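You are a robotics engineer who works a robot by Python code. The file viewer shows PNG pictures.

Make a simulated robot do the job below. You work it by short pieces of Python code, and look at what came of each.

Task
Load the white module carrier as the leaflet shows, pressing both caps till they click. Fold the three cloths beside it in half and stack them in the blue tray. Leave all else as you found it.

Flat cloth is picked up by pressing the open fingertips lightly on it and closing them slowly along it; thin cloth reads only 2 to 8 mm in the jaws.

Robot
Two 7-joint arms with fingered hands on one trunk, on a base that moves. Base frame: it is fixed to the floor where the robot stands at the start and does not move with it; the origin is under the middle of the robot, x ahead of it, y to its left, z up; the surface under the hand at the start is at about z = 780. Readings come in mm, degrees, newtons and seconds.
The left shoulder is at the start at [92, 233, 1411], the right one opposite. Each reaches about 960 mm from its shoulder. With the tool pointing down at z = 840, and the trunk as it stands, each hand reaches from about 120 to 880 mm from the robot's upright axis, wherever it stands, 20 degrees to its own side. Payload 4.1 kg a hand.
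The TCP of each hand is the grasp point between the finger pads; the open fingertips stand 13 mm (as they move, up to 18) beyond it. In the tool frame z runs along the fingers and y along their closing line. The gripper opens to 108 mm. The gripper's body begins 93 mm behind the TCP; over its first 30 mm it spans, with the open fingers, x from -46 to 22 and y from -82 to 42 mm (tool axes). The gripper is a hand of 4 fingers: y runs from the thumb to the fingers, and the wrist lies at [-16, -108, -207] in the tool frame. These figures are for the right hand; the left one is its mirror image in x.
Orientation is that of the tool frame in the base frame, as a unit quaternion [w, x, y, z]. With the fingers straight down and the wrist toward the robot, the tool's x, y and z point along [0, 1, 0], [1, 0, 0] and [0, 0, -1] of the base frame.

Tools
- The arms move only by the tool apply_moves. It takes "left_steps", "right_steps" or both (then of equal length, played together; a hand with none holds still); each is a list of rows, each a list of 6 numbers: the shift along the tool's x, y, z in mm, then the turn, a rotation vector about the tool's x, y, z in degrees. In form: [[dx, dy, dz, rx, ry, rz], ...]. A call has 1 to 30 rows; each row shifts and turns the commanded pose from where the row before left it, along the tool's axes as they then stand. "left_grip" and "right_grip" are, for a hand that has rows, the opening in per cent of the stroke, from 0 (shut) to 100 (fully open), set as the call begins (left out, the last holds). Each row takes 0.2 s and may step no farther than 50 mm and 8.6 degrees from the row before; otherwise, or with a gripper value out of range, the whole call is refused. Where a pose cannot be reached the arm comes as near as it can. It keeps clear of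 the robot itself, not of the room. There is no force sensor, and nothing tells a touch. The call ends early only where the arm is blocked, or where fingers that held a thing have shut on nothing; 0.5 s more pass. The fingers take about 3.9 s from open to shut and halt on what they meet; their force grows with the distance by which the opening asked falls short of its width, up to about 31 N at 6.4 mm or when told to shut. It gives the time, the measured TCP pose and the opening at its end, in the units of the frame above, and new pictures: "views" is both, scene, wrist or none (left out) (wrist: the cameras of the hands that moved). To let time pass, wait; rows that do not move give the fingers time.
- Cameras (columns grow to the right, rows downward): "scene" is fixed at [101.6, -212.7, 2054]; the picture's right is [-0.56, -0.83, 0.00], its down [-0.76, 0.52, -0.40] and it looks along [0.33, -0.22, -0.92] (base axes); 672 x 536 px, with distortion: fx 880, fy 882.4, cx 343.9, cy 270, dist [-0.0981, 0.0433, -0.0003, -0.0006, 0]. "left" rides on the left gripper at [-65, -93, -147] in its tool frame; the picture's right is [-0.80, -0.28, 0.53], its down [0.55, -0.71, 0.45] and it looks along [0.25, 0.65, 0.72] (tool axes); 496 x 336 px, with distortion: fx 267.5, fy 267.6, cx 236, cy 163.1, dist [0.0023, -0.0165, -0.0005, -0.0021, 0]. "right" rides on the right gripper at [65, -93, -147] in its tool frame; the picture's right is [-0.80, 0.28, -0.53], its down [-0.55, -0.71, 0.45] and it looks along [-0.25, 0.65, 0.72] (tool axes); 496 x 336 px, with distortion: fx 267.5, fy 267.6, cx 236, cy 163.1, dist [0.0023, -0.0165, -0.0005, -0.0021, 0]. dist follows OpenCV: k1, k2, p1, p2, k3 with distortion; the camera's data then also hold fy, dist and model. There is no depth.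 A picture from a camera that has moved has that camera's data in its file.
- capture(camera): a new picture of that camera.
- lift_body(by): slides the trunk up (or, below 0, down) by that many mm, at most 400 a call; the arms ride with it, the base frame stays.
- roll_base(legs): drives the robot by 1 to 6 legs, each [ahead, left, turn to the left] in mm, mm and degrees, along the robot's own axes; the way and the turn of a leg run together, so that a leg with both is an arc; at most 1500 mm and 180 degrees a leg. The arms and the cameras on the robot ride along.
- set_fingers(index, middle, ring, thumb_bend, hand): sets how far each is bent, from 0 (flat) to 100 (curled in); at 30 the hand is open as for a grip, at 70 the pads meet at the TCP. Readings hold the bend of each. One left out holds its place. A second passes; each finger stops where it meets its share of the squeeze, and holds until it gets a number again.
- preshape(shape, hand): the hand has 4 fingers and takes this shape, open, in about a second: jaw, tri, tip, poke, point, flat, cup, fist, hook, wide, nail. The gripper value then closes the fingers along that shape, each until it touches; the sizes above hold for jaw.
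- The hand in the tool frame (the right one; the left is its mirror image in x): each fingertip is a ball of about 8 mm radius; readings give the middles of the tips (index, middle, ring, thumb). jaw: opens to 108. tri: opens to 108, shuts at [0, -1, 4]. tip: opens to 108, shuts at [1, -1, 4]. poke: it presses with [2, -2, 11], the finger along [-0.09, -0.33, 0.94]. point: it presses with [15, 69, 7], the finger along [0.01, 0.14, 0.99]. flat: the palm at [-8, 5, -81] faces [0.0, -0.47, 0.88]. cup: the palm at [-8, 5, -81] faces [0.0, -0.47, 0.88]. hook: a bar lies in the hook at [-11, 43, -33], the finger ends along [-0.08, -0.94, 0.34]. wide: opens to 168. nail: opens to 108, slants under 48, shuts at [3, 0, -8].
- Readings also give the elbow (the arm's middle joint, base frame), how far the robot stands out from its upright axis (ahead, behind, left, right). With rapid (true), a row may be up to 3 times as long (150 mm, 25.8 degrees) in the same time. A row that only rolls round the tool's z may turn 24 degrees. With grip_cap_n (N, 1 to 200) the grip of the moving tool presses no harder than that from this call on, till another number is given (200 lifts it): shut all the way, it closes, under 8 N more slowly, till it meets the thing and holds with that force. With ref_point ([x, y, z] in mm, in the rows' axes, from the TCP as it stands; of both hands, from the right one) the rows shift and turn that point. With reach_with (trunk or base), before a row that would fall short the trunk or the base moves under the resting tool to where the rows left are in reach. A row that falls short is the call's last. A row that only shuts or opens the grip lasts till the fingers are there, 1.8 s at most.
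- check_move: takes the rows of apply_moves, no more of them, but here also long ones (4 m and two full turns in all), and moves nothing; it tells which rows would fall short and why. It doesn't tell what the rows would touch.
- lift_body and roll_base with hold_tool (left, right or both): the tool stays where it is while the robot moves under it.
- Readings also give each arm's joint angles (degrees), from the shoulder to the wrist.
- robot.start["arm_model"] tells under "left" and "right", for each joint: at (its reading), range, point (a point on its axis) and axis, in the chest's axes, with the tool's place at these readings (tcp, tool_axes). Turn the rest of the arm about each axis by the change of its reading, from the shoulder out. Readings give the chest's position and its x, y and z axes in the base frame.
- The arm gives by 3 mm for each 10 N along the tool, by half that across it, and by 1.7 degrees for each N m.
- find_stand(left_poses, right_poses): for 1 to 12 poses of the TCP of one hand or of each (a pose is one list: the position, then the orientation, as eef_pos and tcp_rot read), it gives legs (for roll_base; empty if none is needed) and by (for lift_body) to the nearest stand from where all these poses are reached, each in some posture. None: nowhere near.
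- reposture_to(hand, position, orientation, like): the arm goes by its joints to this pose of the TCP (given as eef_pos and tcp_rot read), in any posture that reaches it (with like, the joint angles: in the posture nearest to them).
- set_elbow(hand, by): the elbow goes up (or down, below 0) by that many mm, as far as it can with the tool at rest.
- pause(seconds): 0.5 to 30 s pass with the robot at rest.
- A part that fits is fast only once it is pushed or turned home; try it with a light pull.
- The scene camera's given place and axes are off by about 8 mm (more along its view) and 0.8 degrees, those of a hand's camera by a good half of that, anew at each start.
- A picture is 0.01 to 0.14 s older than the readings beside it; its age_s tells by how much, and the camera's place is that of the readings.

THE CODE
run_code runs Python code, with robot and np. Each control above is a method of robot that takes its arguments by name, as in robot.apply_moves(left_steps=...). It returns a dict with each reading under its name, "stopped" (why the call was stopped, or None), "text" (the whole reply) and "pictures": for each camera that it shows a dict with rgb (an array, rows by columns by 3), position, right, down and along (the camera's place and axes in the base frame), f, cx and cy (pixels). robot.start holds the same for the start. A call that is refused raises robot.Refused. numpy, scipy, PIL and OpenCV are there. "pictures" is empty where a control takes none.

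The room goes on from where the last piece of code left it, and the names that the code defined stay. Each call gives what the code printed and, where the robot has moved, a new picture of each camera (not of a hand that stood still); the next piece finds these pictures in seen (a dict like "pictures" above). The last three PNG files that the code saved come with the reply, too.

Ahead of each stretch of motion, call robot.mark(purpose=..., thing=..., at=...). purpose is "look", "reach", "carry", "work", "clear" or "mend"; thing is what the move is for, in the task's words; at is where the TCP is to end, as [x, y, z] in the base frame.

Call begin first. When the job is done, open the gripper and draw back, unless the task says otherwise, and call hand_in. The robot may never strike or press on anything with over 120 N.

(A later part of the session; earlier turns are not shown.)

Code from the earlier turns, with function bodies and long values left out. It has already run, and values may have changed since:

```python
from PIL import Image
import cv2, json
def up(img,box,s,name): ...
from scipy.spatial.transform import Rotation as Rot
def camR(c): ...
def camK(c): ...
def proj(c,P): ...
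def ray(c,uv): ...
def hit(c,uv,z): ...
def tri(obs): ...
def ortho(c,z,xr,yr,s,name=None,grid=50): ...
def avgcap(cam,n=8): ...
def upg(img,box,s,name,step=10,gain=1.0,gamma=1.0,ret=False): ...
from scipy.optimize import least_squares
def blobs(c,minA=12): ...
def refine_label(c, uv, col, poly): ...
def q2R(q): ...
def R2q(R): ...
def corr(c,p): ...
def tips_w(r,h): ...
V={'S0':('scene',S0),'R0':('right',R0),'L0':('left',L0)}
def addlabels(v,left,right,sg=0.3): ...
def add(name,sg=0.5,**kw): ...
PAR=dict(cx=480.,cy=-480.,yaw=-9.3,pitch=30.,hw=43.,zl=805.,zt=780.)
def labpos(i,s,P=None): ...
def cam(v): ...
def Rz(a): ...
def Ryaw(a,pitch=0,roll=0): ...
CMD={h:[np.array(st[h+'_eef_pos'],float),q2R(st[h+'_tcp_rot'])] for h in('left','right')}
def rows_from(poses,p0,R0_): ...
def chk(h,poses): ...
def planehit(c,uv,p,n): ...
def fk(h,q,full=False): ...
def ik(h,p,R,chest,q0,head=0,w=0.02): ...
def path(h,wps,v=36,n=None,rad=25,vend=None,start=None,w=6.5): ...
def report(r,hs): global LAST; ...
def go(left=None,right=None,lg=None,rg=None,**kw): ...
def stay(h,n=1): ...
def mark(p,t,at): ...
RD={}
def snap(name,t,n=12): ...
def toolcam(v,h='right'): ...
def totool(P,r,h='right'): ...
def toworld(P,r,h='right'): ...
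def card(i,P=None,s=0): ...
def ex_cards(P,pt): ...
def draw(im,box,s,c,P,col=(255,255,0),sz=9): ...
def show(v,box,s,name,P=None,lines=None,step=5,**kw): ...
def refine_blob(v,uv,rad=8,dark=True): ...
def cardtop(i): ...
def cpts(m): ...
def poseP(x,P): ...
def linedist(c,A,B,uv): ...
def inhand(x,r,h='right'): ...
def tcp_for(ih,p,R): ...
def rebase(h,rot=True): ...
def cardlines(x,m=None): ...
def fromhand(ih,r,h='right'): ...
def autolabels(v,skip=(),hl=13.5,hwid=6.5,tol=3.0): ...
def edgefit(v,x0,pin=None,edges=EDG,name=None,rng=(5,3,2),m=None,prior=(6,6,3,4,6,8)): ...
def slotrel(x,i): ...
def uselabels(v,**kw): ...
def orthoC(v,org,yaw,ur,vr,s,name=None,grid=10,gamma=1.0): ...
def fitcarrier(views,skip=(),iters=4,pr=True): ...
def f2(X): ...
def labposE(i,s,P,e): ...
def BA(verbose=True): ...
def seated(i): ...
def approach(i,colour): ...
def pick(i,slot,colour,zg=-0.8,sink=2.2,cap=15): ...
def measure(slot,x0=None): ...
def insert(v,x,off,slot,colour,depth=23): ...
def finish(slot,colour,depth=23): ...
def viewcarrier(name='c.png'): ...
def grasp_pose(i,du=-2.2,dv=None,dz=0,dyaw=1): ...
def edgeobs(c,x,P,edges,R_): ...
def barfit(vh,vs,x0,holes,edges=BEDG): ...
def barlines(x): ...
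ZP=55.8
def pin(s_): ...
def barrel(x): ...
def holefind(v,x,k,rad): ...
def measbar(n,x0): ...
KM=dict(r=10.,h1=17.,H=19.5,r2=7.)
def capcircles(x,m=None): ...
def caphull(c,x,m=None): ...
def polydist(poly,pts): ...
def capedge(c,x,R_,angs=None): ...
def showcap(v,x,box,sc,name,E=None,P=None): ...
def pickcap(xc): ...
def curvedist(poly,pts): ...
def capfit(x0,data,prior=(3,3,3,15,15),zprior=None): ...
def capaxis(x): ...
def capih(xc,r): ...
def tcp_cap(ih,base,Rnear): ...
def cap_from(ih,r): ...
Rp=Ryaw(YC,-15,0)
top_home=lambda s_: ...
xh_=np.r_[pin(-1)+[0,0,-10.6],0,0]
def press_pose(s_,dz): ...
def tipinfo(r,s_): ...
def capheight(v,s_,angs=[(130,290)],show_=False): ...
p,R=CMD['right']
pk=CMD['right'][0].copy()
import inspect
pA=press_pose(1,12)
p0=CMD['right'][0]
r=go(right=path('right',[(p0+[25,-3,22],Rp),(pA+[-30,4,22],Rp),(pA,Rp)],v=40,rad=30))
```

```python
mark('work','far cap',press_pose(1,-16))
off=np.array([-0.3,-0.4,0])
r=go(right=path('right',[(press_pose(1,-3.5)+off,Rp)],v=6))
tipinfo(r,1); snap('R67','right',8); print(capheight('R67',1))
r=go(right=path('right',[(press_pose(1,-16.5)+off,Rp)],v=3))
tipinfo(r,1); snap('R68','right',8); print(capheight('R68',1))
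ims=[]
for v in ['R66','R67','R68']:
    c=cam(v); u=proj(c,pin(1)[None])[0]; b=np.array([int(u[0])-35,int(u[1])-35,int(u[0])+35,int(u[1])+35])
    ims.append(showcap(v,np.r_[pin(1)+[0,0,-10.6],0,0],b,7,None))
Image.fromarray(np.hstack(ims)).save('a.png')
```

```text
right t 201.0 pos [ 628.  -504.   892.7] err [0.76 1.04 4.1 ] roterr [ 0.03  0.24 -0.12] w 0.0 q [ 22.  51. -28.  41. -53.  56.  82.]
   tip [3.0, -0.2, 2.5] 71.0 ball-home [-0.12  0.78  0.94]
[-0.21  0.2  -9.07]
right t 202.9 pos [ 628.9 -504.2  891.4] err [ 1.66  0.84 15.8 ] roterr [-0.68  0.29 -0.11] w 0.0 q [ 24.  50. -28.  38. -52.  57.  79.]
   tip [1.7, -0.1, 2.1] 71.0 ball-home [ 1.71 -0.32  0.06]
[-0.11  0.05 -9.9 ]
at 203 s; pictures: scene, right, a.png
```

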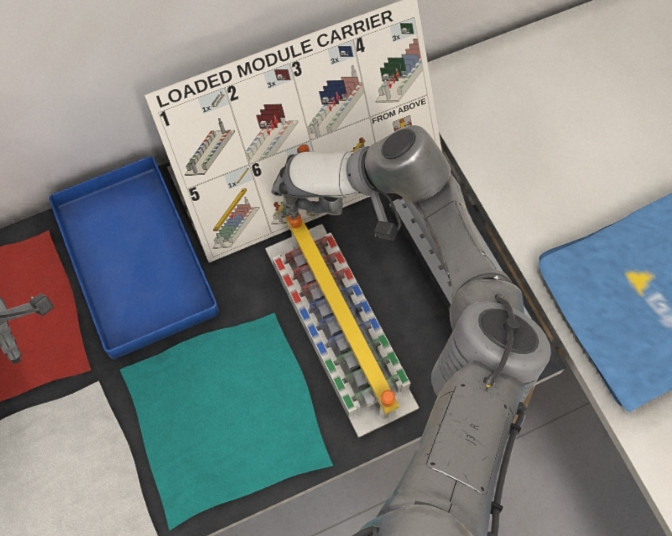

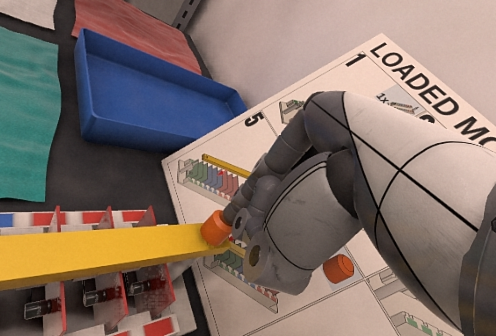

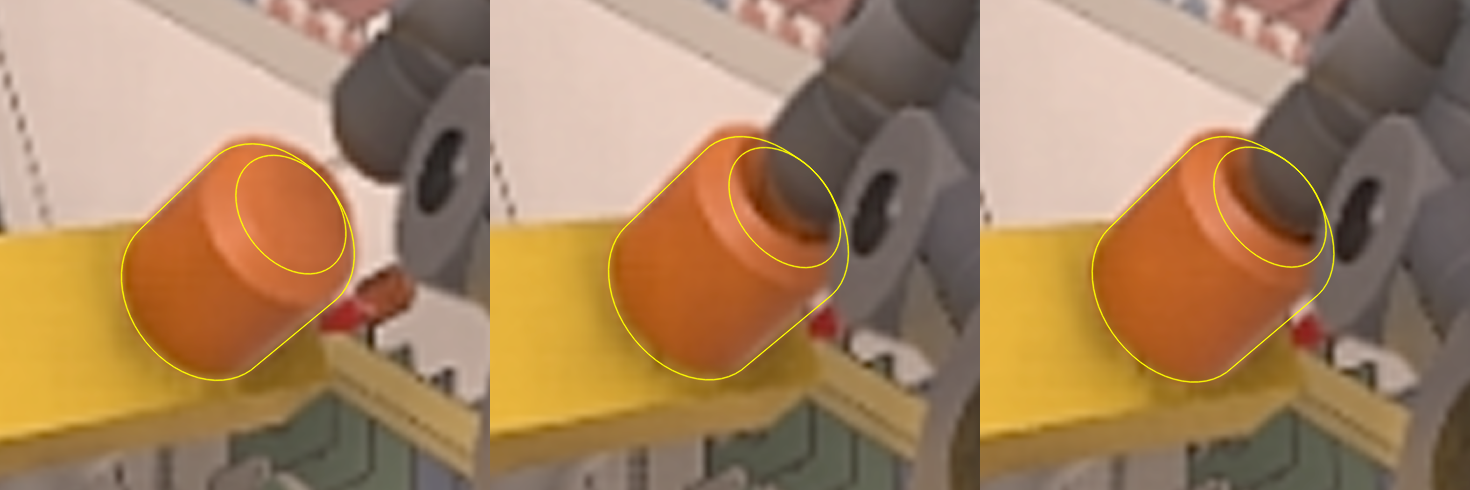

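```python
TL=tri([(cam('S66'),(145.5,94)),(cam('R66'),(376,40.5))]) if 'list' in inspect.getsource(tri) or True else None
print(TL)
print(hit(cam('S66'),(209,261.5),780),hit(cam('R66'),(160,161),780), hit(cam('S65'),(443.5,166),780))
```

```text
(array([ 826.46, -393.51, 1044.63]), [array([-0.4,  0.7]), array([0.9, 0.3])])
[ 680.65 -370.21  780.  ] [ 685.78 -359.07  780.  ] [ 612.87 -784.45  780.  ]
at 203 s; pictures: none, as the robot has not moved
```

```python
Rq=Ryaw(45,-7)
def pinch_pose(s_):
    p=pin(s_)+[0,0,-10.0+16.5]; y=Rq[:,1].copy(); y[2]=0; y/=np.linalg.norm(y)
    return p-2*y
pq=pinch_pose(1); print(pq)
mark('clear','far cap',pq+[0,0,30])
p0=CMD['right'][0]
r=go(right=path('right',[(p0+[0,0,22],Rp),(pq+[0,0,32],Rq)],v=10,rad=8))
snap('R69','right',12); print(capheight('R69',1))
r=robot.preshape(shape='tri',hand='right'); report(r,['right'])
mark('reach','far cap',pq)
e=np.array(r['right_eef_pos'])-CMD['right'][0]
r=go(right=path('right',[(pq-e*[1,1,0],Rq)],n=11),rg=34)
print(tips_w(r,'right')-pin(1), r['right_bend'])
snap('R70','right',8)
```

```text
[ 624.89 -503.75  879.4 ]
right t 204.7 pos [ 625.3 -503.9  911.3] err [ 0.41 -0.15 -0.1 ] roterr [ 0.06  0.04 -0.24] w 0.0 q [ 24.  57. -33.  49. -60.  52.  94.]
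[ 0.01 -0.04 -9.56]
right t 205.6 pos [ 625.4 -503.6  911.3] err [ 0.51  0.15 -0.1 ] roterr [ 0.06  0.04 -0.24] w 103.4 q [ 24.  57. -33.  49. -60.  52.  94.]
right t 208.2 pos [ 625.3 -503.9  879.3] err [ 0.91  0.01 -0.1 ] roterr [-0.    0.19 -0.23] w 36.3 q [ 25.  53. -34.  43. -59.  53.  89.]
[[ 10.64  23.41   5.28]
 [ 25.32  10.52   5.47]
 [  7.42 -32.2   64.63]
 [-18.35 -21.73   0.11]] [57.0, 57.0, 95.0, 57.0]
at 208 s; pictures: scene, right
```

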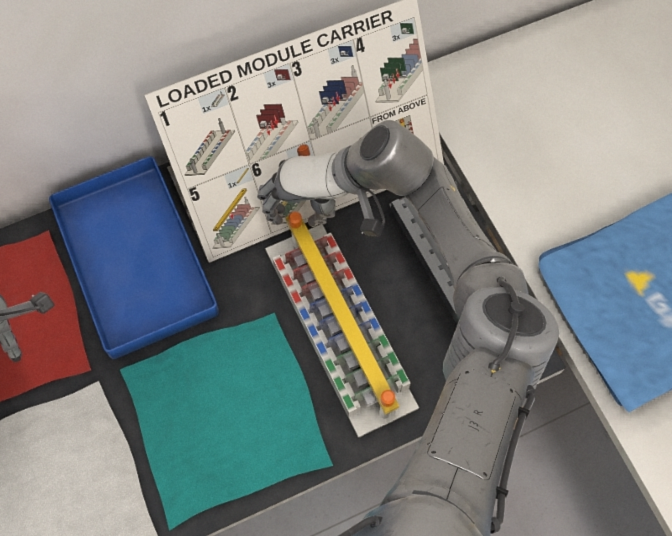

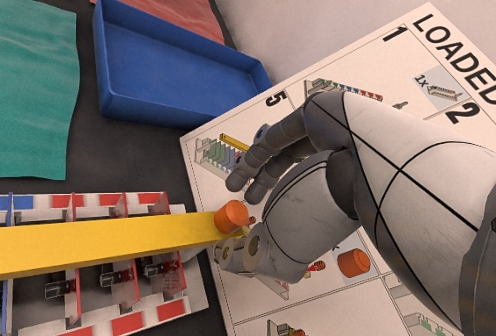

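```python
mark('work','far cap',CMD['right'][0]+[0,0,4])
r=go(right=stay('right',1),rg=0,grip_cap_n=10)
snap('R71','right',10); snap('S71','scene',8)
p0=CMD['right'][0].copy()
r=go(right=path('right',[(p0+[0,0,4],Rq)],n=3))
snap('R72','right',10); snap('S72','scene',8)
ims=[]
for v in ['R70','R71','R72']:
    ims.append(upg(V[v][1]['rgb'],np.array([150,170,290,310]),4,None,0,ret=True,gamma=0.8))
Image.fromarray(np.hstack(ims)).save('a.png')
```

```text
right t 210.9 pos [ 625.4 -503.9  879.1] err [ 1.01  0.01 -0.3 ] roterr [ 0.06  0.04 -0.24] w 12.9 q [ 25.  53. -34.  43. -59.  52.  89.]
right t 212.0 pos [ 625.4 -503.5  883.5] err [1.01 0.41 0.1 ] roterr [ 0.06  0.04 -0.24] w 12.2 q [ 24.  54. -34.  44. -59.  52.  90.]
at 212 s; pictures: scene, right, a.png
```

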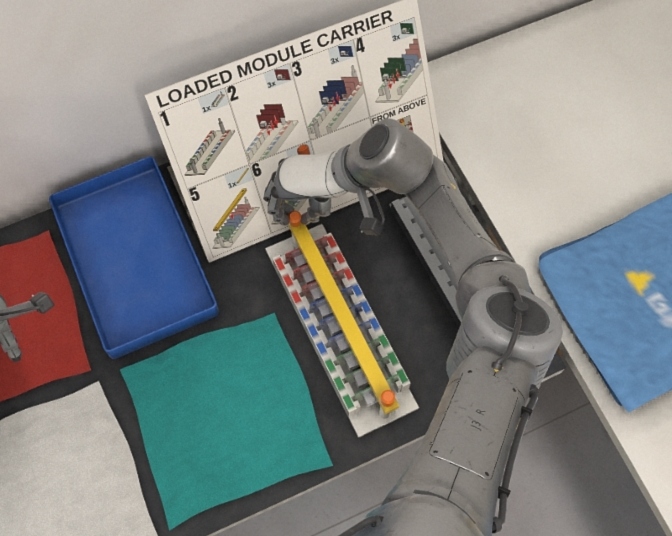

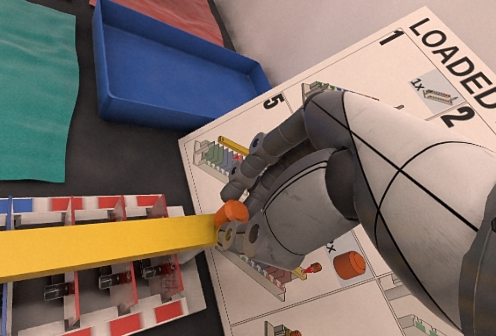

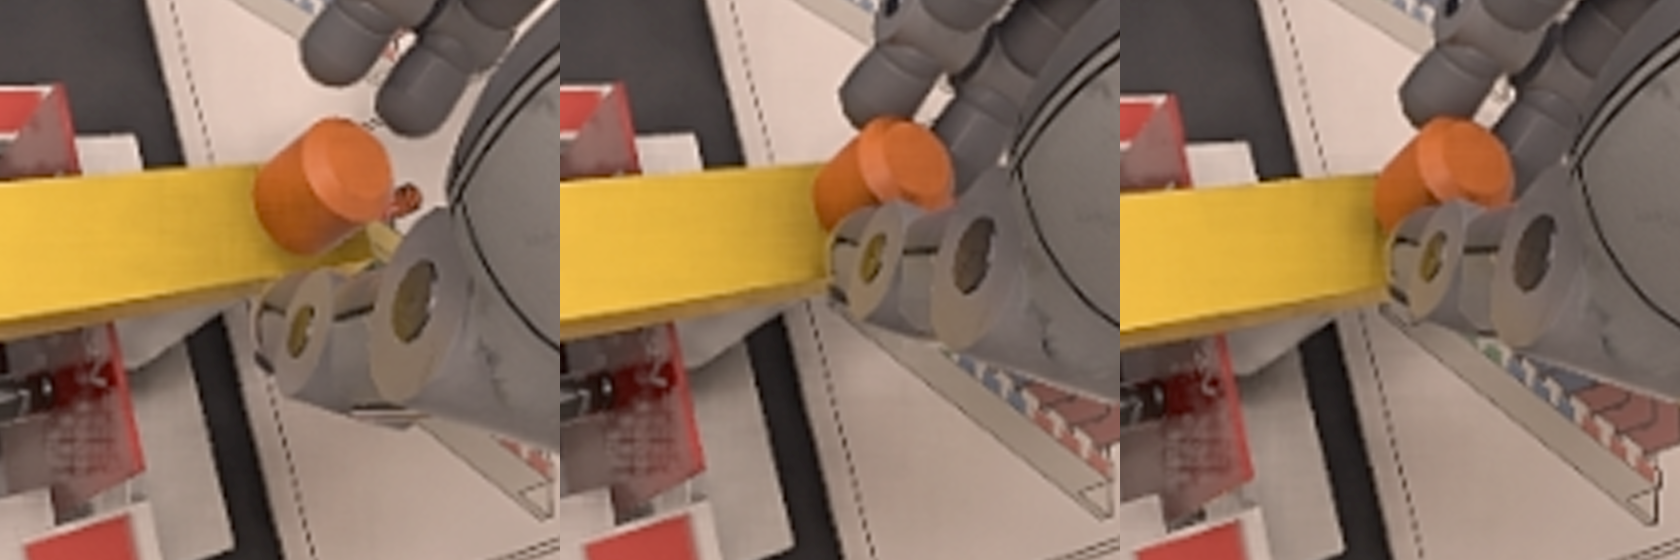

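```python
print(PAR, ZP, KM)
def gray(v): return np.asarray(V[v][1]['rgb'],np.float32).mean(2)
def shift(v1,v2,box):
    a=gray(v1)[box[1]:box[3],box[0]:box[2]]; b=gray(v2)[box[1]:box[3],box[0]:box[2]]
    M=np.eye(2,3,dtype=np.float32)
    cc,M=cv2.findTransformECC(a,b,M,cv2.MOTION_TRANSLATION,(3,200,1e-6),None,1)
    return M[:,2].round(2),round(cc,3)
for a,b in [('S66','S71'),('S71','S72')]:
    print(a,b,'far plate',shift(a,b,[262,236,295,275]),'near',shift(a,b,[350,385,420,440]),'mid',shift(a,b,[300,290,380,360]),'tray',shift(a,b,[90,280,220,360]))
print('R71->72 cap',shift('R71','R72',[222,198,250,220]),'rail',shift('R71','R72',[100,190,165,215]),'leaf',shift('R71','R72',[180,130,225,175]))
for nm,uv,z in [('rail',(135,203),817)]:
    P=hit(cam('R71'),uv,z); print(nm,proj(cam('R72'),P[None])[0]-uv)
print([k for k in V])
```

```text
{'cx': np.float64(474.84097263728717), 'cy': np.float64(-480.73243194076053), 'yaw': np.float64(-8.11865950765919), 'pitch': np.float64(29.99311050539578), 'hw': np.float64(44.02652060698188), 'zl': np.float64(817.1013215508734), 'zt': np.float64(781.3137346077355), 'rx': np.float64(452.86518659648), 'ry': np.float64(-693.2793918156586), 'ryaw': np.float64(-7.805280795348777), 'zc': np.float64(849.9267290237036), 'cw': np.float64(69.74311009449318), 'cx0': np.float64(473.5046320687962), 'cy0': np.float64(-481.3989986641621), 'yaw0': np.float64(-9.932326088083375)} 55.8 {'r': 10.0, 'h1': 16.2, 'H': 19.0, 'r2': 7.0}
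S66 S71 far plate (array([-0.03,  0.06], dtype=float32), 0.998) near (array([0.03, 0.01], dtype=float32), 1.0) mid (array([ 0.02, -0.01], dtype=float32), 0.999) tray (array([0.  , 0.01], dtype=float32), 0.999)
S71 S72 far plate (array([0.01, 0.  ], dtype=float32), 1.0) near (array([-0.,  0.], dtype=float32), 1.0) mid (array([-0.,  0.], dtype=float32), 1.0) tray (array([-0.  , -0.01], dtype=float32), 1.0)
R71->72 cap (array([0.23, 0.2 ], dtype=float32), 0.949) rail (array([-1.65,  2.83], dtype=float32), 0.974) leaf (array([-1.56,  2.41], dtype=float32), 0.936)
rail [-1.44  2.69]
['S0', 'R0', 'L0', 'R1', 'S1', 'R2', 'S2', 'R3', 'R4', 'R5', 'R6', 'S6', 'R7', 'S7', 'R8', 'R9', 'R10', 'S10', 'R11', 'R12', 'S12', 'R13', 'S13', 'R14', 'R15', 'R16', 'S16', 'R17', 'R18', 'R19', 'S19', 'R20', 'R21', 'R22', 'S22', 'R23', 'R24', 'R25', 'S25', 'R26', 'R27', 'R28', 'S28', 'R29', 'R30', 'R31', 'S31', 'R32', 'R33', 'R34', 'S34', 'R35', 'R36', 'R37', 'S37', 'R40', 'S40', 'R41', 'S41', 'R42', 'S42', 'R43', 'S43', 'R44', 'S44', 'R45', 'S45', 'R46', 'S46', 'R47', 'S47', 'R48', 'S48', 'R49', 'S49', 'R50', 'S50', 'R51', 'S51', 'R52', 'R53', 'S53', 'R54', 'S54', 'R55', 'S55', 'R56', 'S56', 'R57', 'R58', 'S58', 'R59', 'R60', 'R61', 'R62', 'R63', 'R64', 'S65', 'R65', 'L65', 'R66', 'S66', 'R67', 'R68', 'R69', 'R70', 'R71', 'S71', 'R72', 'S72']
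at 212 s; pictures: none, as the robot has not moved
```

```python
ims=[]
for v in ['R37','R40','R41','R42','R43','R44','R45','R46','R47','R48','R49','R50','R51','R52','R53','R54','R55','R56','R57','R58','R59','R64']:
    c=cam(v)
    for s_ in (1,-1):
        d=np.linalg.norm(pin(s_)-c['position']); u=proj(c,(pin(s_)-[0,0,12])[None])[0]
        if d<300 and 30<u[0]<466 and 30<u[1]<306 and (pin(s_)-c['position'])@c['along']>0:
            b=np.array([int(u[0])-30,int(u[1])-30,int(u[0])+30,int(u[1])+30])
            im=upg(V[v][1]['rgb'],b,5,None,0,ret=True,gamma=0.8).copy()
            cv2.putText(im,f'{v} {s_} t{RD[v]["time_s"]}',(3,15),0,0.5,(0,255,0),1); ims.append(im)
print(len(ims))
while len(ims)%5: ims.append(np.zeros_like(ims[0]))
Image.fromarray(np.vstack([np.hstack(ims[i:i+5]) for i in range(0,len(ims),5)])).save('a.png')
for v in ['R49','R50','R51','R52','R53','R54','R55','R56','R57','R58','R59','R60','R61','R62','R63','R64']:
    print(v,RD[v]['time_s'],RD[v]['right_eef_pos'],RD[v]['right_gripper_width'],RD[v]['right_shape'])
```

```text
17
R49 167.6 [626.2, -506.6, 893.4] 12.9 tri
R50 169.1 [625.2, -506.9, 881.8] 12.7 tri
R51 170.6 [626.1, -507.8, 876.2] 12.0 tri
R52 172.5 [625.9, -506.3, 877.0] 37.2 tri
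R53 176.3 [257.7, -689.5, 804.8] 37.0 tri
R54 179.3 [258.8, -690.3, 798.0] 13.1 tri
R55 183.3 [322.3, -464.1, 895.7] 9.3 tri
R56 184.8 [322.7, -465.5, 884.5] 9.1 tri
R57 187.4 [322.4, -465.1, 879.2] 38.6 tri
R58 190.4 [323.8, -461.0, 913.9] 0.0 poke
R59 191.7 [320.8, -464.5, 897.2] 0.0 poke
R60 193.2 [321.6, -464.5, 893.4] 0.0 poke
R61 194.3 [321.1, -464.0, 891.7] 0.0 poke
R62 195.0 [323.0, -463.0, 891.3] 0.0 poke
R63 195.6 [323.1, -462.6, 891.6] 0.0 poke
R64 196.9 [321.4, -463.6, 905.3] 0.0 poke
at 212 s; pictures: a.png
```

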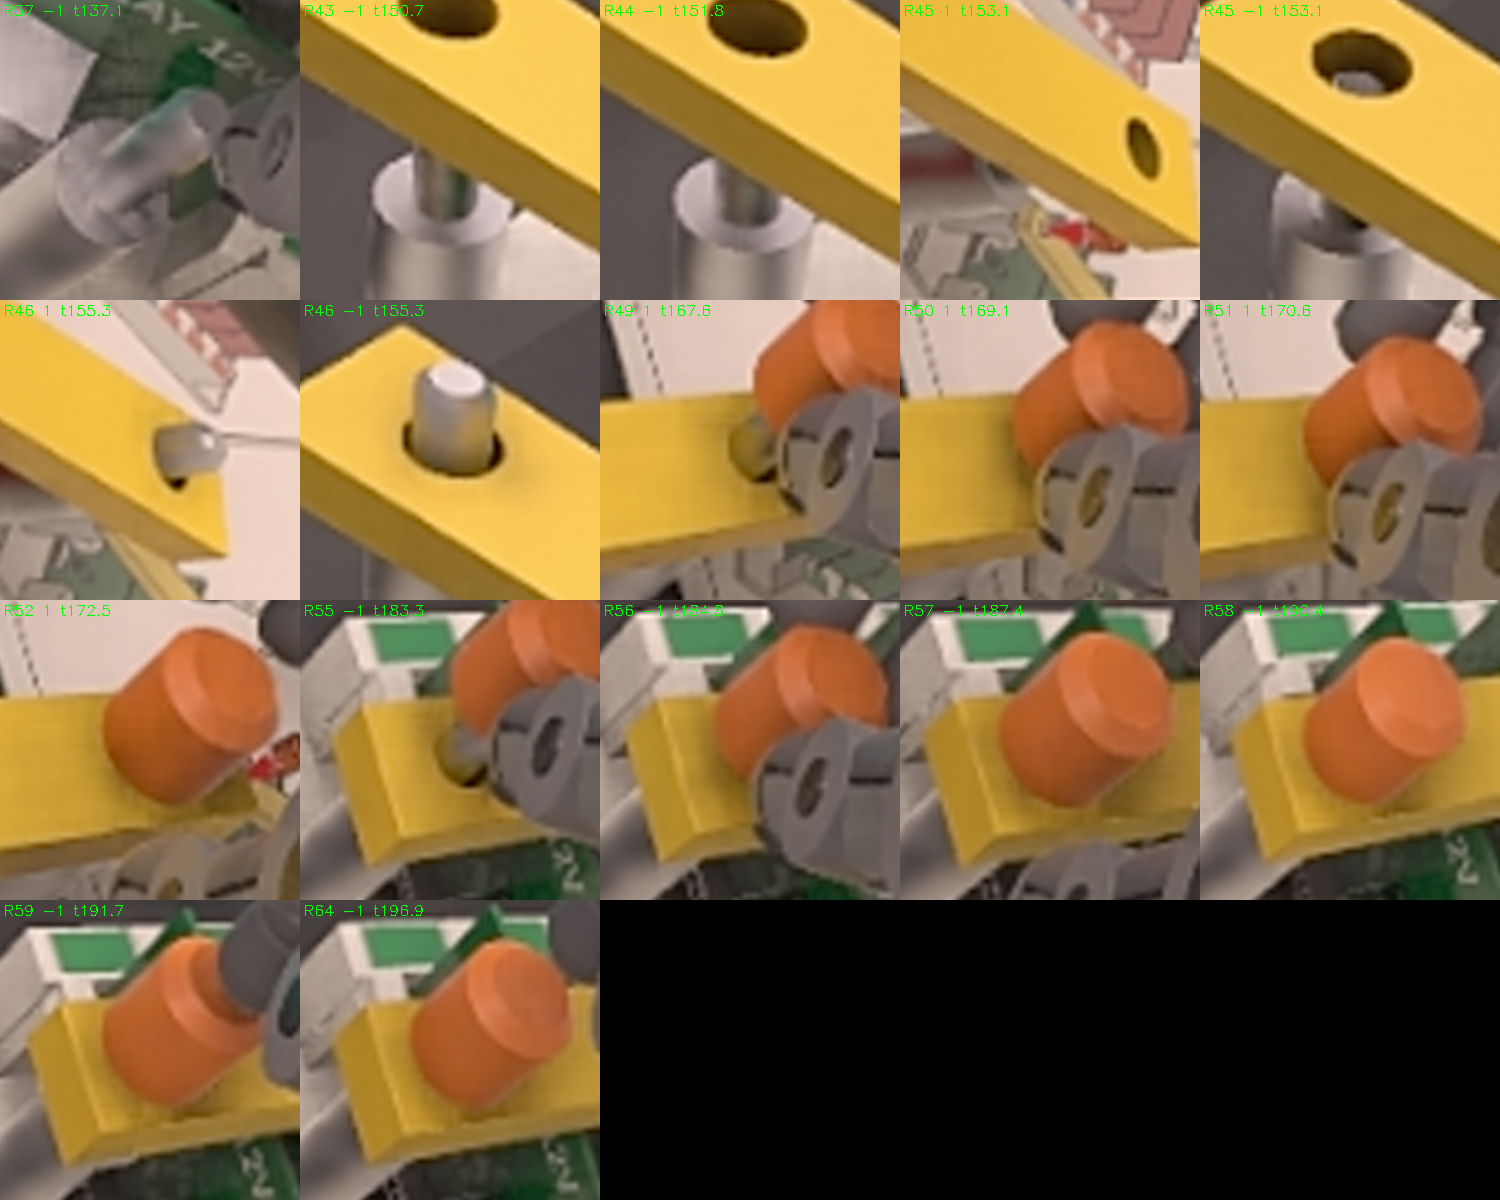

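```python
mark('mend','far cap',CMD['right'][0]+[0,0,8])
p1=CMD['right'][0].copy()
r=go(right=path('right',[(p1+[0,0,8],Rq)],n=3),grip_cap_n=22)
snap('R73','right',10)
print('cap shift',shift('R72','R73',[226,200,248,216]))
print(tips_w(r,'right')-pin(1))
Image.fromarray(np.hstack([upg(V[v][1]['rgb'],np.array([185,180,265,260]),8,None,0,ret=True,gamma=0.8) for v in ['R72','R73']])).save('a.png')
```

```text
right t 213.1 pos [ 625.  -502.8  891.6] err [0.61 1.11 0.2 ] roterr [-0.    0.19 -0.23] w 9.9 q [ 24.  55. -34.  46. -59.  52.  91.]
cap shift (array([ 1.62, -0.12], dtype=float32), 0.821)
[[  2.12  16.78  16.7 ]
 [ 13.1    0.6   15.28]
 [  9.4  -28.42  88.54]
 [ -9.31 -10.22  14.33]]
at 213 s; pictures: scene, right, a.png
```

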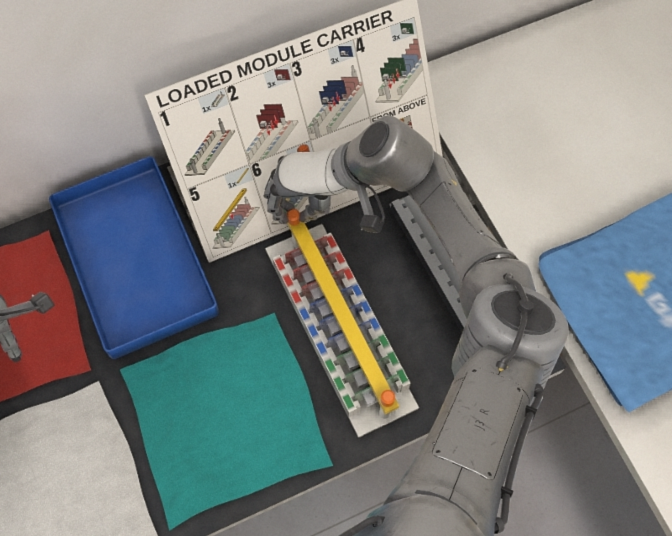

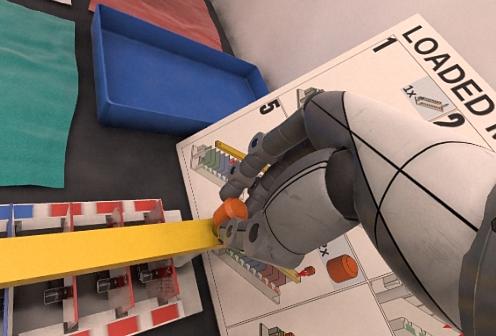

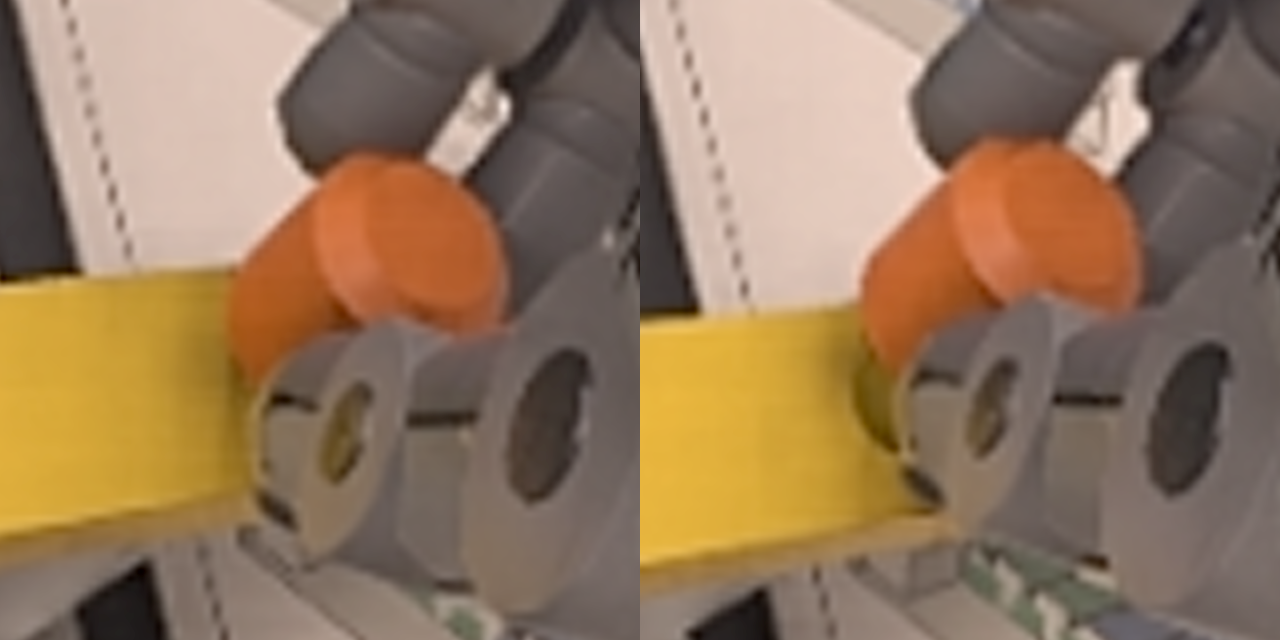

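```python
def capfit2(v,x0,angs,topuv=None):
    x=x0.copy(); c=cam(v)
    for R_ in (4,2,1.5):
        E=capedge(c,x,R_,angs)
        def f(X):
            return np.r_[polydist(caphull(c,X,dict(KM,r=10.2)),E)/0.3,(X-x0)/np.array([2,2,0.7,6,6])]
        s=least_squares(f,x,loss='soft_l1'); x=s.x
    return x,E,np.sqrt(np.diag(np.linalg.inv(s.jac.T@s.jac)))
ims=[]
for v,dz in [('R71',0),('R72',4.3),('R73',12.4)]:
    x0=np.r_[pin(1)+[0,0,-9.7+dz],0,0]
    x,E,sd=capfit2(v,x0,[(150,360),(0,15)])
    print(v,(x[:3]-pin(1)).round(2),x[3:].round(1),sd.round(2))
    ims.append(showcap(v,x,np.array([200,185,260,245]),8,None,E))
Image.fromarray(np.hstack(ims)).save('a.png')
```

```text
R71 [-0.58 -0.5  -8.34] [-3.1 -2.7] [0.67 0.3  0.82 1.58 3.14]
R72 [-1.54 -0.68 -3.11] [-4.5 -1.6] [0.72 0.32 0.82 1.48 2.75]
R73 [-2.27  1.35  5.75] [-3.9 -3.9] [0.68 0.31 0.92 1.55 3.1 ]
at 213 s; pictures: a.png
```

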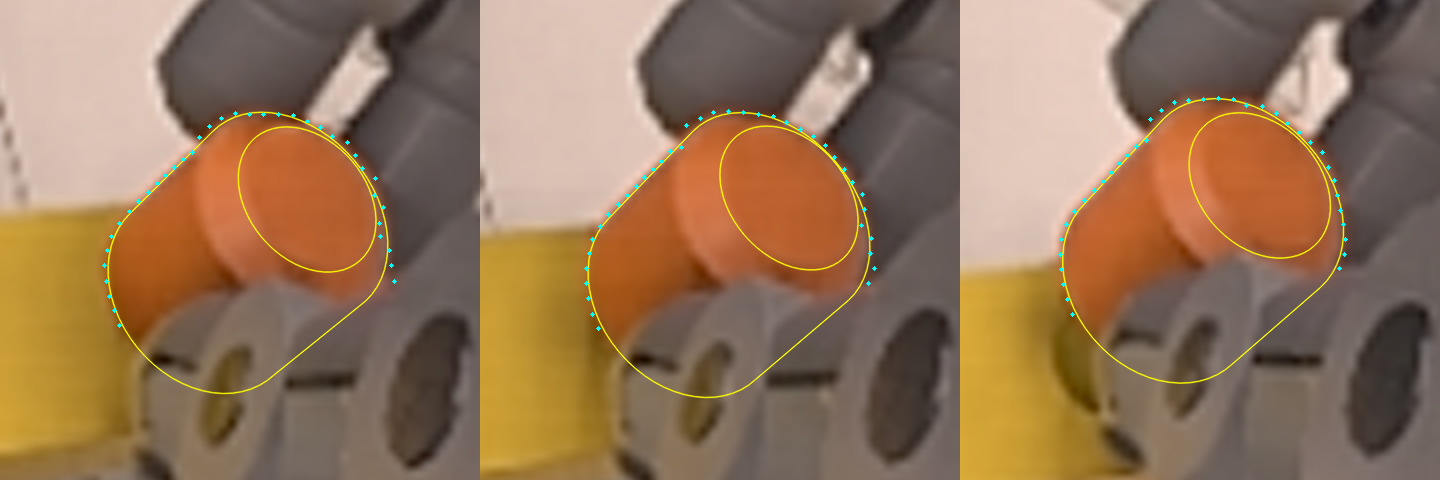

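```python
ref=None
for v,dz in [('R71',0),('R72',4.2),('R73',12.3)]:
    x0=np.r_[pin(1)+[0,0,-9.7+dz],0,0]
    x,E,sd=capfit2(v,x0,[(150,360),(0,15)])
    c=cam(v); Rm=Rot.from_rotvec(np.radians([x[3],x[4],0])).as_matrix()
    out=[]
    for hh in (0,10,19):
        u=proj(c,(x[:3]+Rm@[0,0,hh])[None])[0]; out.append(hit(c,u,x0[2]+hh)-pin(1))
    T=tips_w(RD[v],'right')-pin(1)
    print(v,np.round(out,2)[:,:2].tolist(),'tips',T[[0,1,3]].round(1).tolist(),'mid',((T[0]+T[1])/4+T[3]/2).round(2), RD[v]['right_fingertips'])
print(cam('R73')['position']-pin(1))
```

```text
R71 [[0.56, -0.2], [0.13, 0.36], [-0.24, 0.86]] tips [[3.3, 15.9, 3.9], [13.4, 0.4, 4.3], [-11.1, -11.8, 1.4]] mid [-1.36 -1.84  2.76] [[9.3, 15.0, 4.1], [-8.8, 11.1, 3.3], [-27.0, -4.9, -71.3], [0.0, -14.9, 3.0]]
R72 [[0.47, -0.07], [0.26, 0.68], [0.09, 1.36]] tips [[3.3, 16.3, 8.3], [14.2, -0.1, 8.1], [-11.1, -11.4, 5.8]] mid [-1.15 -1.65  7.01] [[9.3, 15.0, 4.1], [-10.0, 11.0, 3.9], [-27.1, -3.7, -70.9], [0.0, -14.9, 3.0]]
R73 [[0.32, 2.07], [-0.12, 2.87], [-0.51, 3.59]] tips [[2.1, 16.8, 16.7], [13.1, 0.6, 15.3], [-9.3, -10.2, 14.3]] mid [-0.85 -0.76 15.16] [[9.7, 14.3, 3.8], [-9.5, 10.4, 4.7], [-27.1, -3.7, -70.9], [-1.2, -13.0, 2.8]]
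[-130.19  -33.85  158.7 ]
at 213 s; pictures: none, as the robot has not moved
```

```python
pc=CMD['right'][0].copy()+[0.1,-1.7,0]
mark('mend','far cap',[pc[0],pc[1],876])
def capuv(v):
    c=cam(v); z=RD[v]['right_eef_pos'][2]-879.1
    x0=np.r_[pin(1)+[0,0,-9.7+max(z,0)],0,0]
    x,E,sd=capfit2(v,x0,[(150,360),(0,15)])
    Rm=Rot.from_rotvec(np.radians([x[3],x[4],0])).as_matrix()
    u=proj(c,(x[:3]+Rm@[0,0,10])[None])[0]
    # height of the cap's middle if it lies on the pin axis
    d=ray(c,u)[0]; a=c['position']; t=((pin(1)-a)[:2]@d[:2])/(d[:2]@d[:2]); P=a+t*d-pin(1)
    return u.round(2),P.round(2),x[3:].round(1)
print(capuv('R71'))
r=go(right=path('right',[(pc+[0,0,-1],Rq),([pc[0],pc[1],885.4],Rq)],n=4,rad=1))
snap('R74','right',10); print(capuv('R74'))
Image.fromarray(np.hstack([upg(V[v][1]['rgb'],np.array([185,180,265,260]),8,None,0,ret=True,gamma=0.8) for v in ['R73','R74']])).save('a.png')
```

```text
(array([232.1 , 215.39]), array([-0.08,  0.3 ,  0.54]), array([-3.1, -2.7]))
right t 214.4 pos [ 625.  -504.8  887. ] err [0.51 0.81 1.6 ] roterr [ 0.06  0.04 -0.24] w 9.9 q [ 24.  54. -34.  44. -59.  53.  90.]
(array([231.51, 213.52]), array([-0.26,  0.93,  8.2 ]), array([-4.5, -4.4]))
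at 214 s; pictures: scene, right, a.png
```

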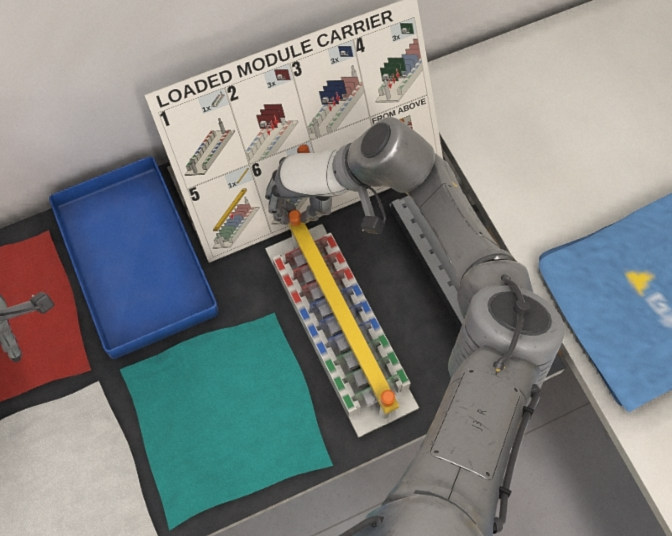

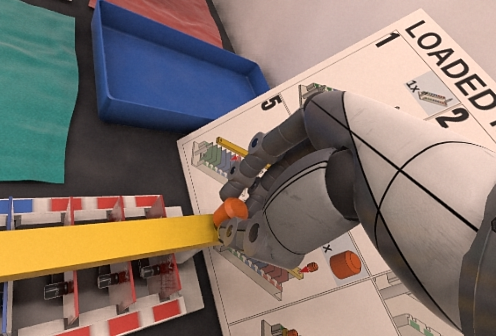

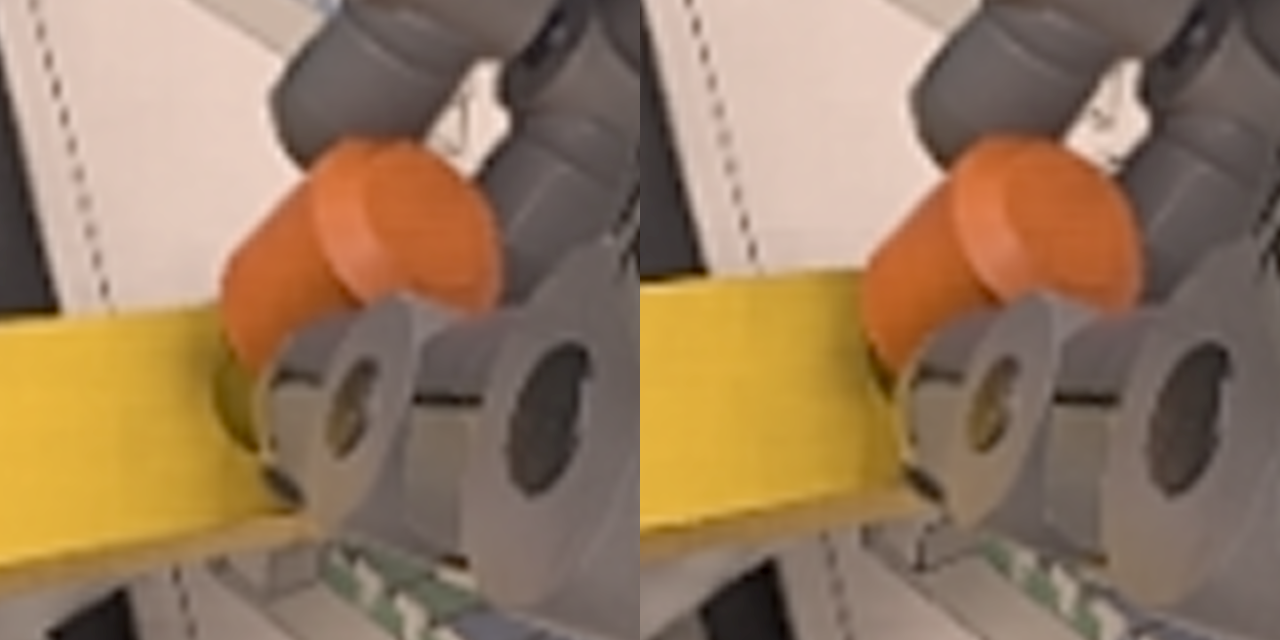

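```python
pc[1]-=0.8
k=75
for z in (884.9,883.5,882.0):
    r=go(right=[(np.array([pc[0],pc[1],z]),Rq)])
    snap(f'R{k}','right',6); print('   ',z,capuv(f'R{k}')); k+=1
    if r['right_eef_pos'][2]-z>3.5: break
```

```text
right t 215.1 pos [ 625.5 -505.5  885. ] err [1.01 0.91 0.1 ] roterr [ 0.06  0.04 -0.24] w 9.7 q [ 25.  54. -34.  44. -59.  53.  89.]
    884.9 (array([230.89, 213.22]), array([-0.13,  0.45,  6.47]), array([-3.2, -4.7]))
right t 215.8 pos [ 625.6 -505.5  884.5] err [1.11 0.91 1.  ] roterr [ 0.06  0.04 -0.24] w 10.1 q [ 25.  54. -34.  43. -58.  53.  89.]
    883.5 (array([231.17, 213.21]), array([-0.11,  0.38,  6.26]), array([-3.3, -3.2]))
right t 216.5 pos [ 625.6 -505.5  882.8] err [1.11 0.91 0.8 ] roterr [-0.    0.19 -0.23] w 9.9 q [ 25.  54. -34.  43. -58.  53.  89.]
    882.0 (array([231.1 , 213.33]), array([-0.09,  0.3 ,  4.34]), array([-3.4, -4.3]))
at 216 s; pictures: scene, right
```

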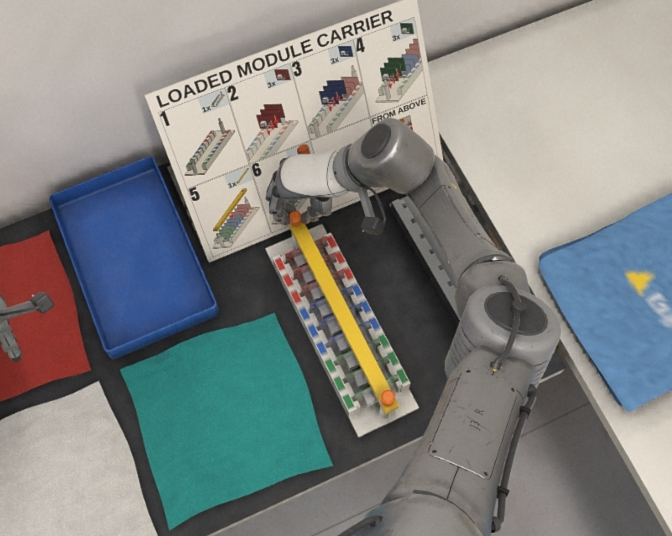

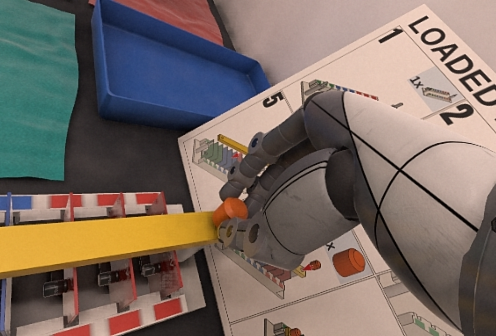

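```python
for z in (881,880,879,878,877,876,875):
    r=go(right=[(np.array([pc[0],pc[1],z]),Rq)])
    snap(f'R{k}','right',6); print('   ',k,z,capuv(f'R{k}')); k+=1
    if r['right_eef_pos'][2]-z>4.5: break
```

```text
right t 217.2 pos [ 625.6 -505.6  881.5] err [1.11 0.81 0.5 ] roterr [ 0.06  0.04 -0.24] w 9.7 q [ 25.  53. -34.  43. -58.  53.  89.]
    78 881 (array([231.03, 213.38]), array([-0.1 ,  0.35,  2.95]), array([-3.2, -4.2]))
right t 217.9 pos [ 625.5 -505.6  880.7] err [1.01 0.81 0.7 ] roterr [-0.    0.19 -0.23] w 9.9 q [ 25.  53. -34.  42. -58.  53.  89.]
    79 880 (array([231.21, 213.23]), array([-0.05,  0.19,  2.32]), array([-3.2, -3.9]))
right t 218.6 pos [ 625.5 -505.5  879.5] err [1.01 0.91 0.5 ] roterr [-0.    0.19 -0.23] w 10.4 q [ 25.  53. -34.  42. -58.  53.  88.]
    80 879 (array([231.55, 213.39]), array([-0.02,  0.06,  1.27]), array([-1.6, -2.6]))
right t 219.3 pos [ 625.6 -505.7  878.7] err [1.11 0.71 0.7 ] roterr [ 0.06  0.04 -0.24] w 10.1 q [ 25.  53. -34.  42. -58.  53.  88.]
    81 878 (array([231.16, 213.23]), array([-0.08,  0.28,  0.06]), array([-2.7, -4. ]))
right t 220.0 pos [ 625.6 -505.7  878.4] err [1.11 0.71 1.4 ] roterr [ 0.06  0.04 -0.24] w 10.3 q [ 25.  53. -34.  42. -58.  53.  88.]
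    82 877 (array([231.29, 213.23]), array([-0.04,  0.15, -0.09]), array([-1.2, -4.6]))
right t 220.7 pos [ 625.5 -505.9  877.8] err [1.01 0.51 1.8 ] roterr [-0.    0.19 -0.23] w 10.3 q [ 25.  53. -34.  42. -58.  53.  88.]
    83 876 (array([231.52, 213.1 ]), array([ 0.03, -0.12, -0.39]), array([-1. , -4.4]))
right t 221.4 pos [ 625.5 -505.5  877.5] err [1.01 0.91 2.5 ] roterr [-0.    0.19 -0.23] w 10.8 q [ 25.  53. -34.  42. -58.  53.  88.]
    84 875 (array([231.87, 213.23]), array([-0.02,  0.08, -0.43]), array([-0.4, -4.9]))
at 221 s; pictures: scene, right
```

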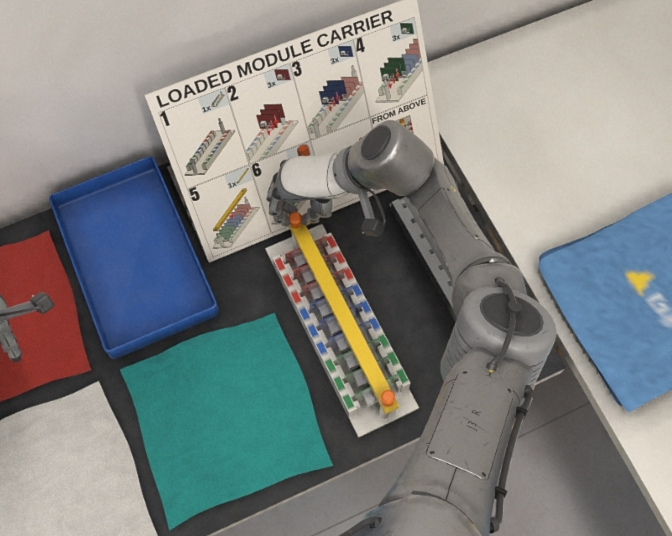

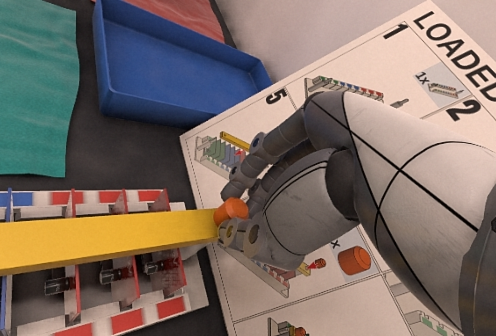

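```python
th_=np.linspace(0,2*np.pi,60)
def circ(p,r): return np.c_[p[0]+r*np.cos(th_),p[1]+r*np.sin(th_),np.full(60,p[2])]
def showl(v,cen,half,sc,lines,gamma=0.8,cols=None):
    c=cam(v); u=proj(c,np.array(cen,float)[None])[0]; b=np.array([int(u[0])-half,int(u[1])-half,int(u[0])+half,int(u[1])+half])
    im=upg(V[v][1]['rgb'],b,sc,None,0,ret=True,gamma=gamma).copy()
    for i,L in enumerate(lines):
        uv=(proj(c,np.asarray(L,float))-b[:2])*sc
        cv2.polylines(im,[np.round(uv*16).astype(np.int32)],False,(cols[i] if cols else (255,0,255)),1,cv2.LINE_AA,shift=4)
    cv2.putText(im,v,(3,15),0,0.5,(0,255,0),1)
    return im
pn=pin(-1); ex=Rz(PAR['yaw'])[:,0]; ey=Rz(PAR['yaw'])[:,1]
def barbox(zt,zb,L=166,W=13):
    c0=(pin(1)+pin(-1))/2; c0[2]=0
    T=[c0+a*L*ex+b*W*ey for a,b in [(-1,-1),(-1,1),(1,1),(1,-1),(-1,-1)]]
    return [np.array(T)+[0,0,zt],np.array(T)+[0,0,zb]]
L=[circ(pn+[0,0,-19],8),circ(pn+[0,0,-19],4),circ(pn,3)]
a=[showl(v,pn-[0,0,12],30,8,L) for v in ['R37','R43','R44']]
L2=[circ([pn[0],pn[1],862],5),circ(pn,3)]+barbox(862,854)
b=[showl(v,pn-[0,0,12],30,8,L2) for v in ['R46','R55','R64']]
Image.fromarray(np.vstack([np.hstack(a),np.hstack(b)])).save('a.png')
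```

```text
at 221 s; pictures: a.png
```

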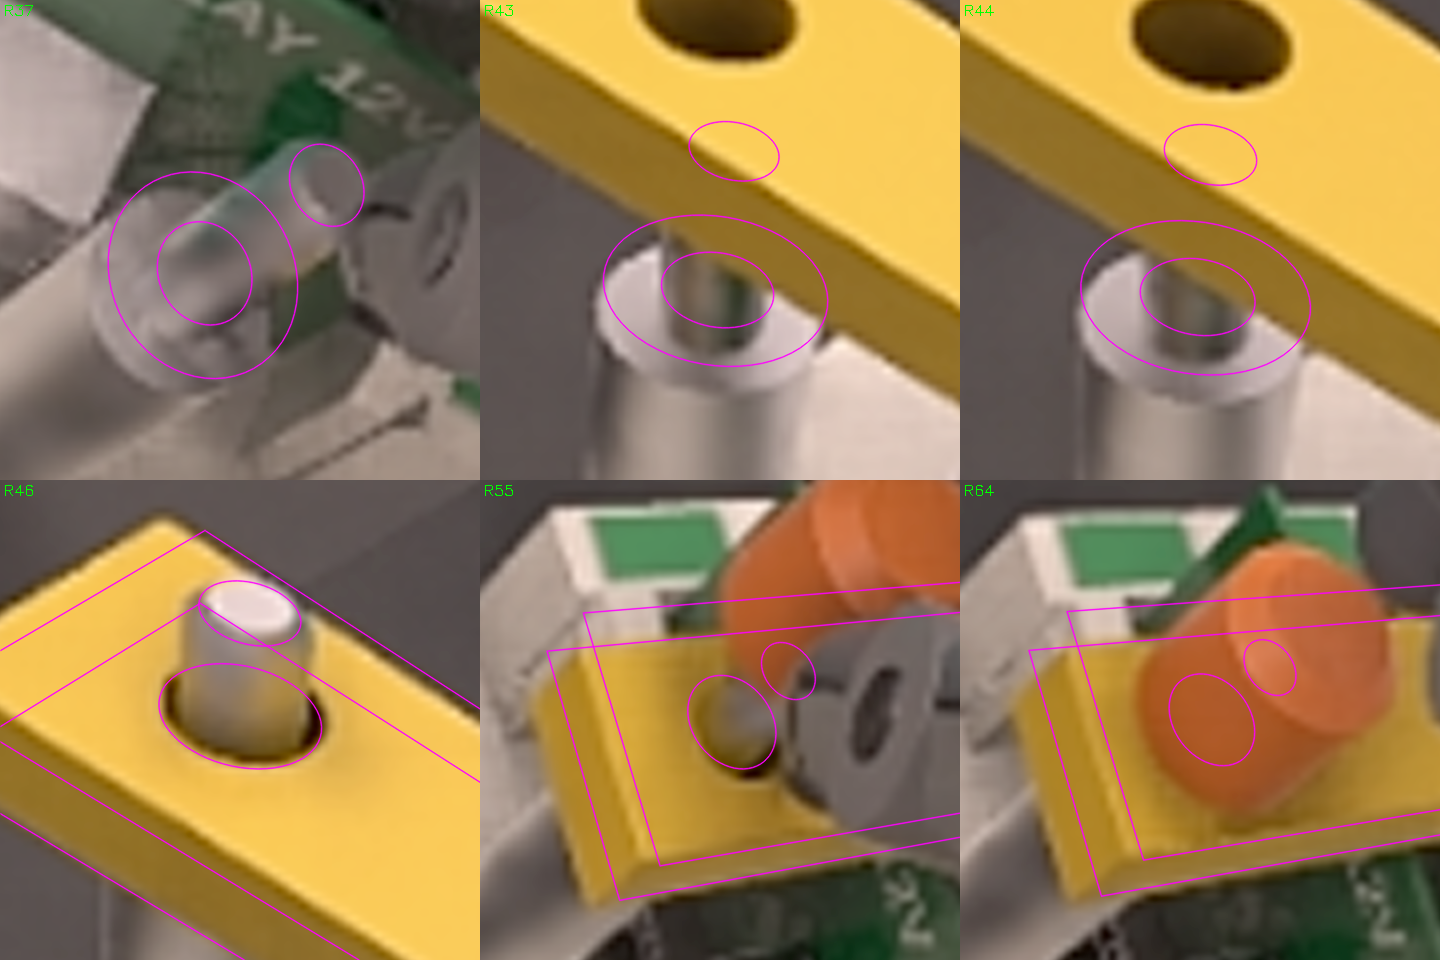

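```python
L=[circ(pn+[0,0,-22],8),circ(pn+[0,0,-22],3.8),circ(pn,2.7)]
a=[showl(v,pn-[0,0,12],30,8,L) for v in ['R37','R43','R44']]
L2=[circ([pn[0],pn[1],862.2],5),circ(pn,2.7)]+barbox(862.2,852.2,L=168,W=11)
b=[showl(v,pn-[0,0,12],30,8,L2) for v in ['R46','R55','R64']]
Image.fromarray(np.vstack([np.hstack(a),np.hstack(b)])).save('a.png')
Image.fromarray(np.vstack([upg(V['R46'][1]['rgb'],np.array([0,100,300,300]),5,None,0,ret=True,gamma=0.7)])).save('b.png')
Image.fromarray(np.vstack([upg(V['R84'][1]['rgb'],np.array([0,170,260,336]),5,None,0,ret=True,gamma=0.6)])).save('c.png')
```

```text
at 221 s; pictures: a.png, b.png, c.png
```

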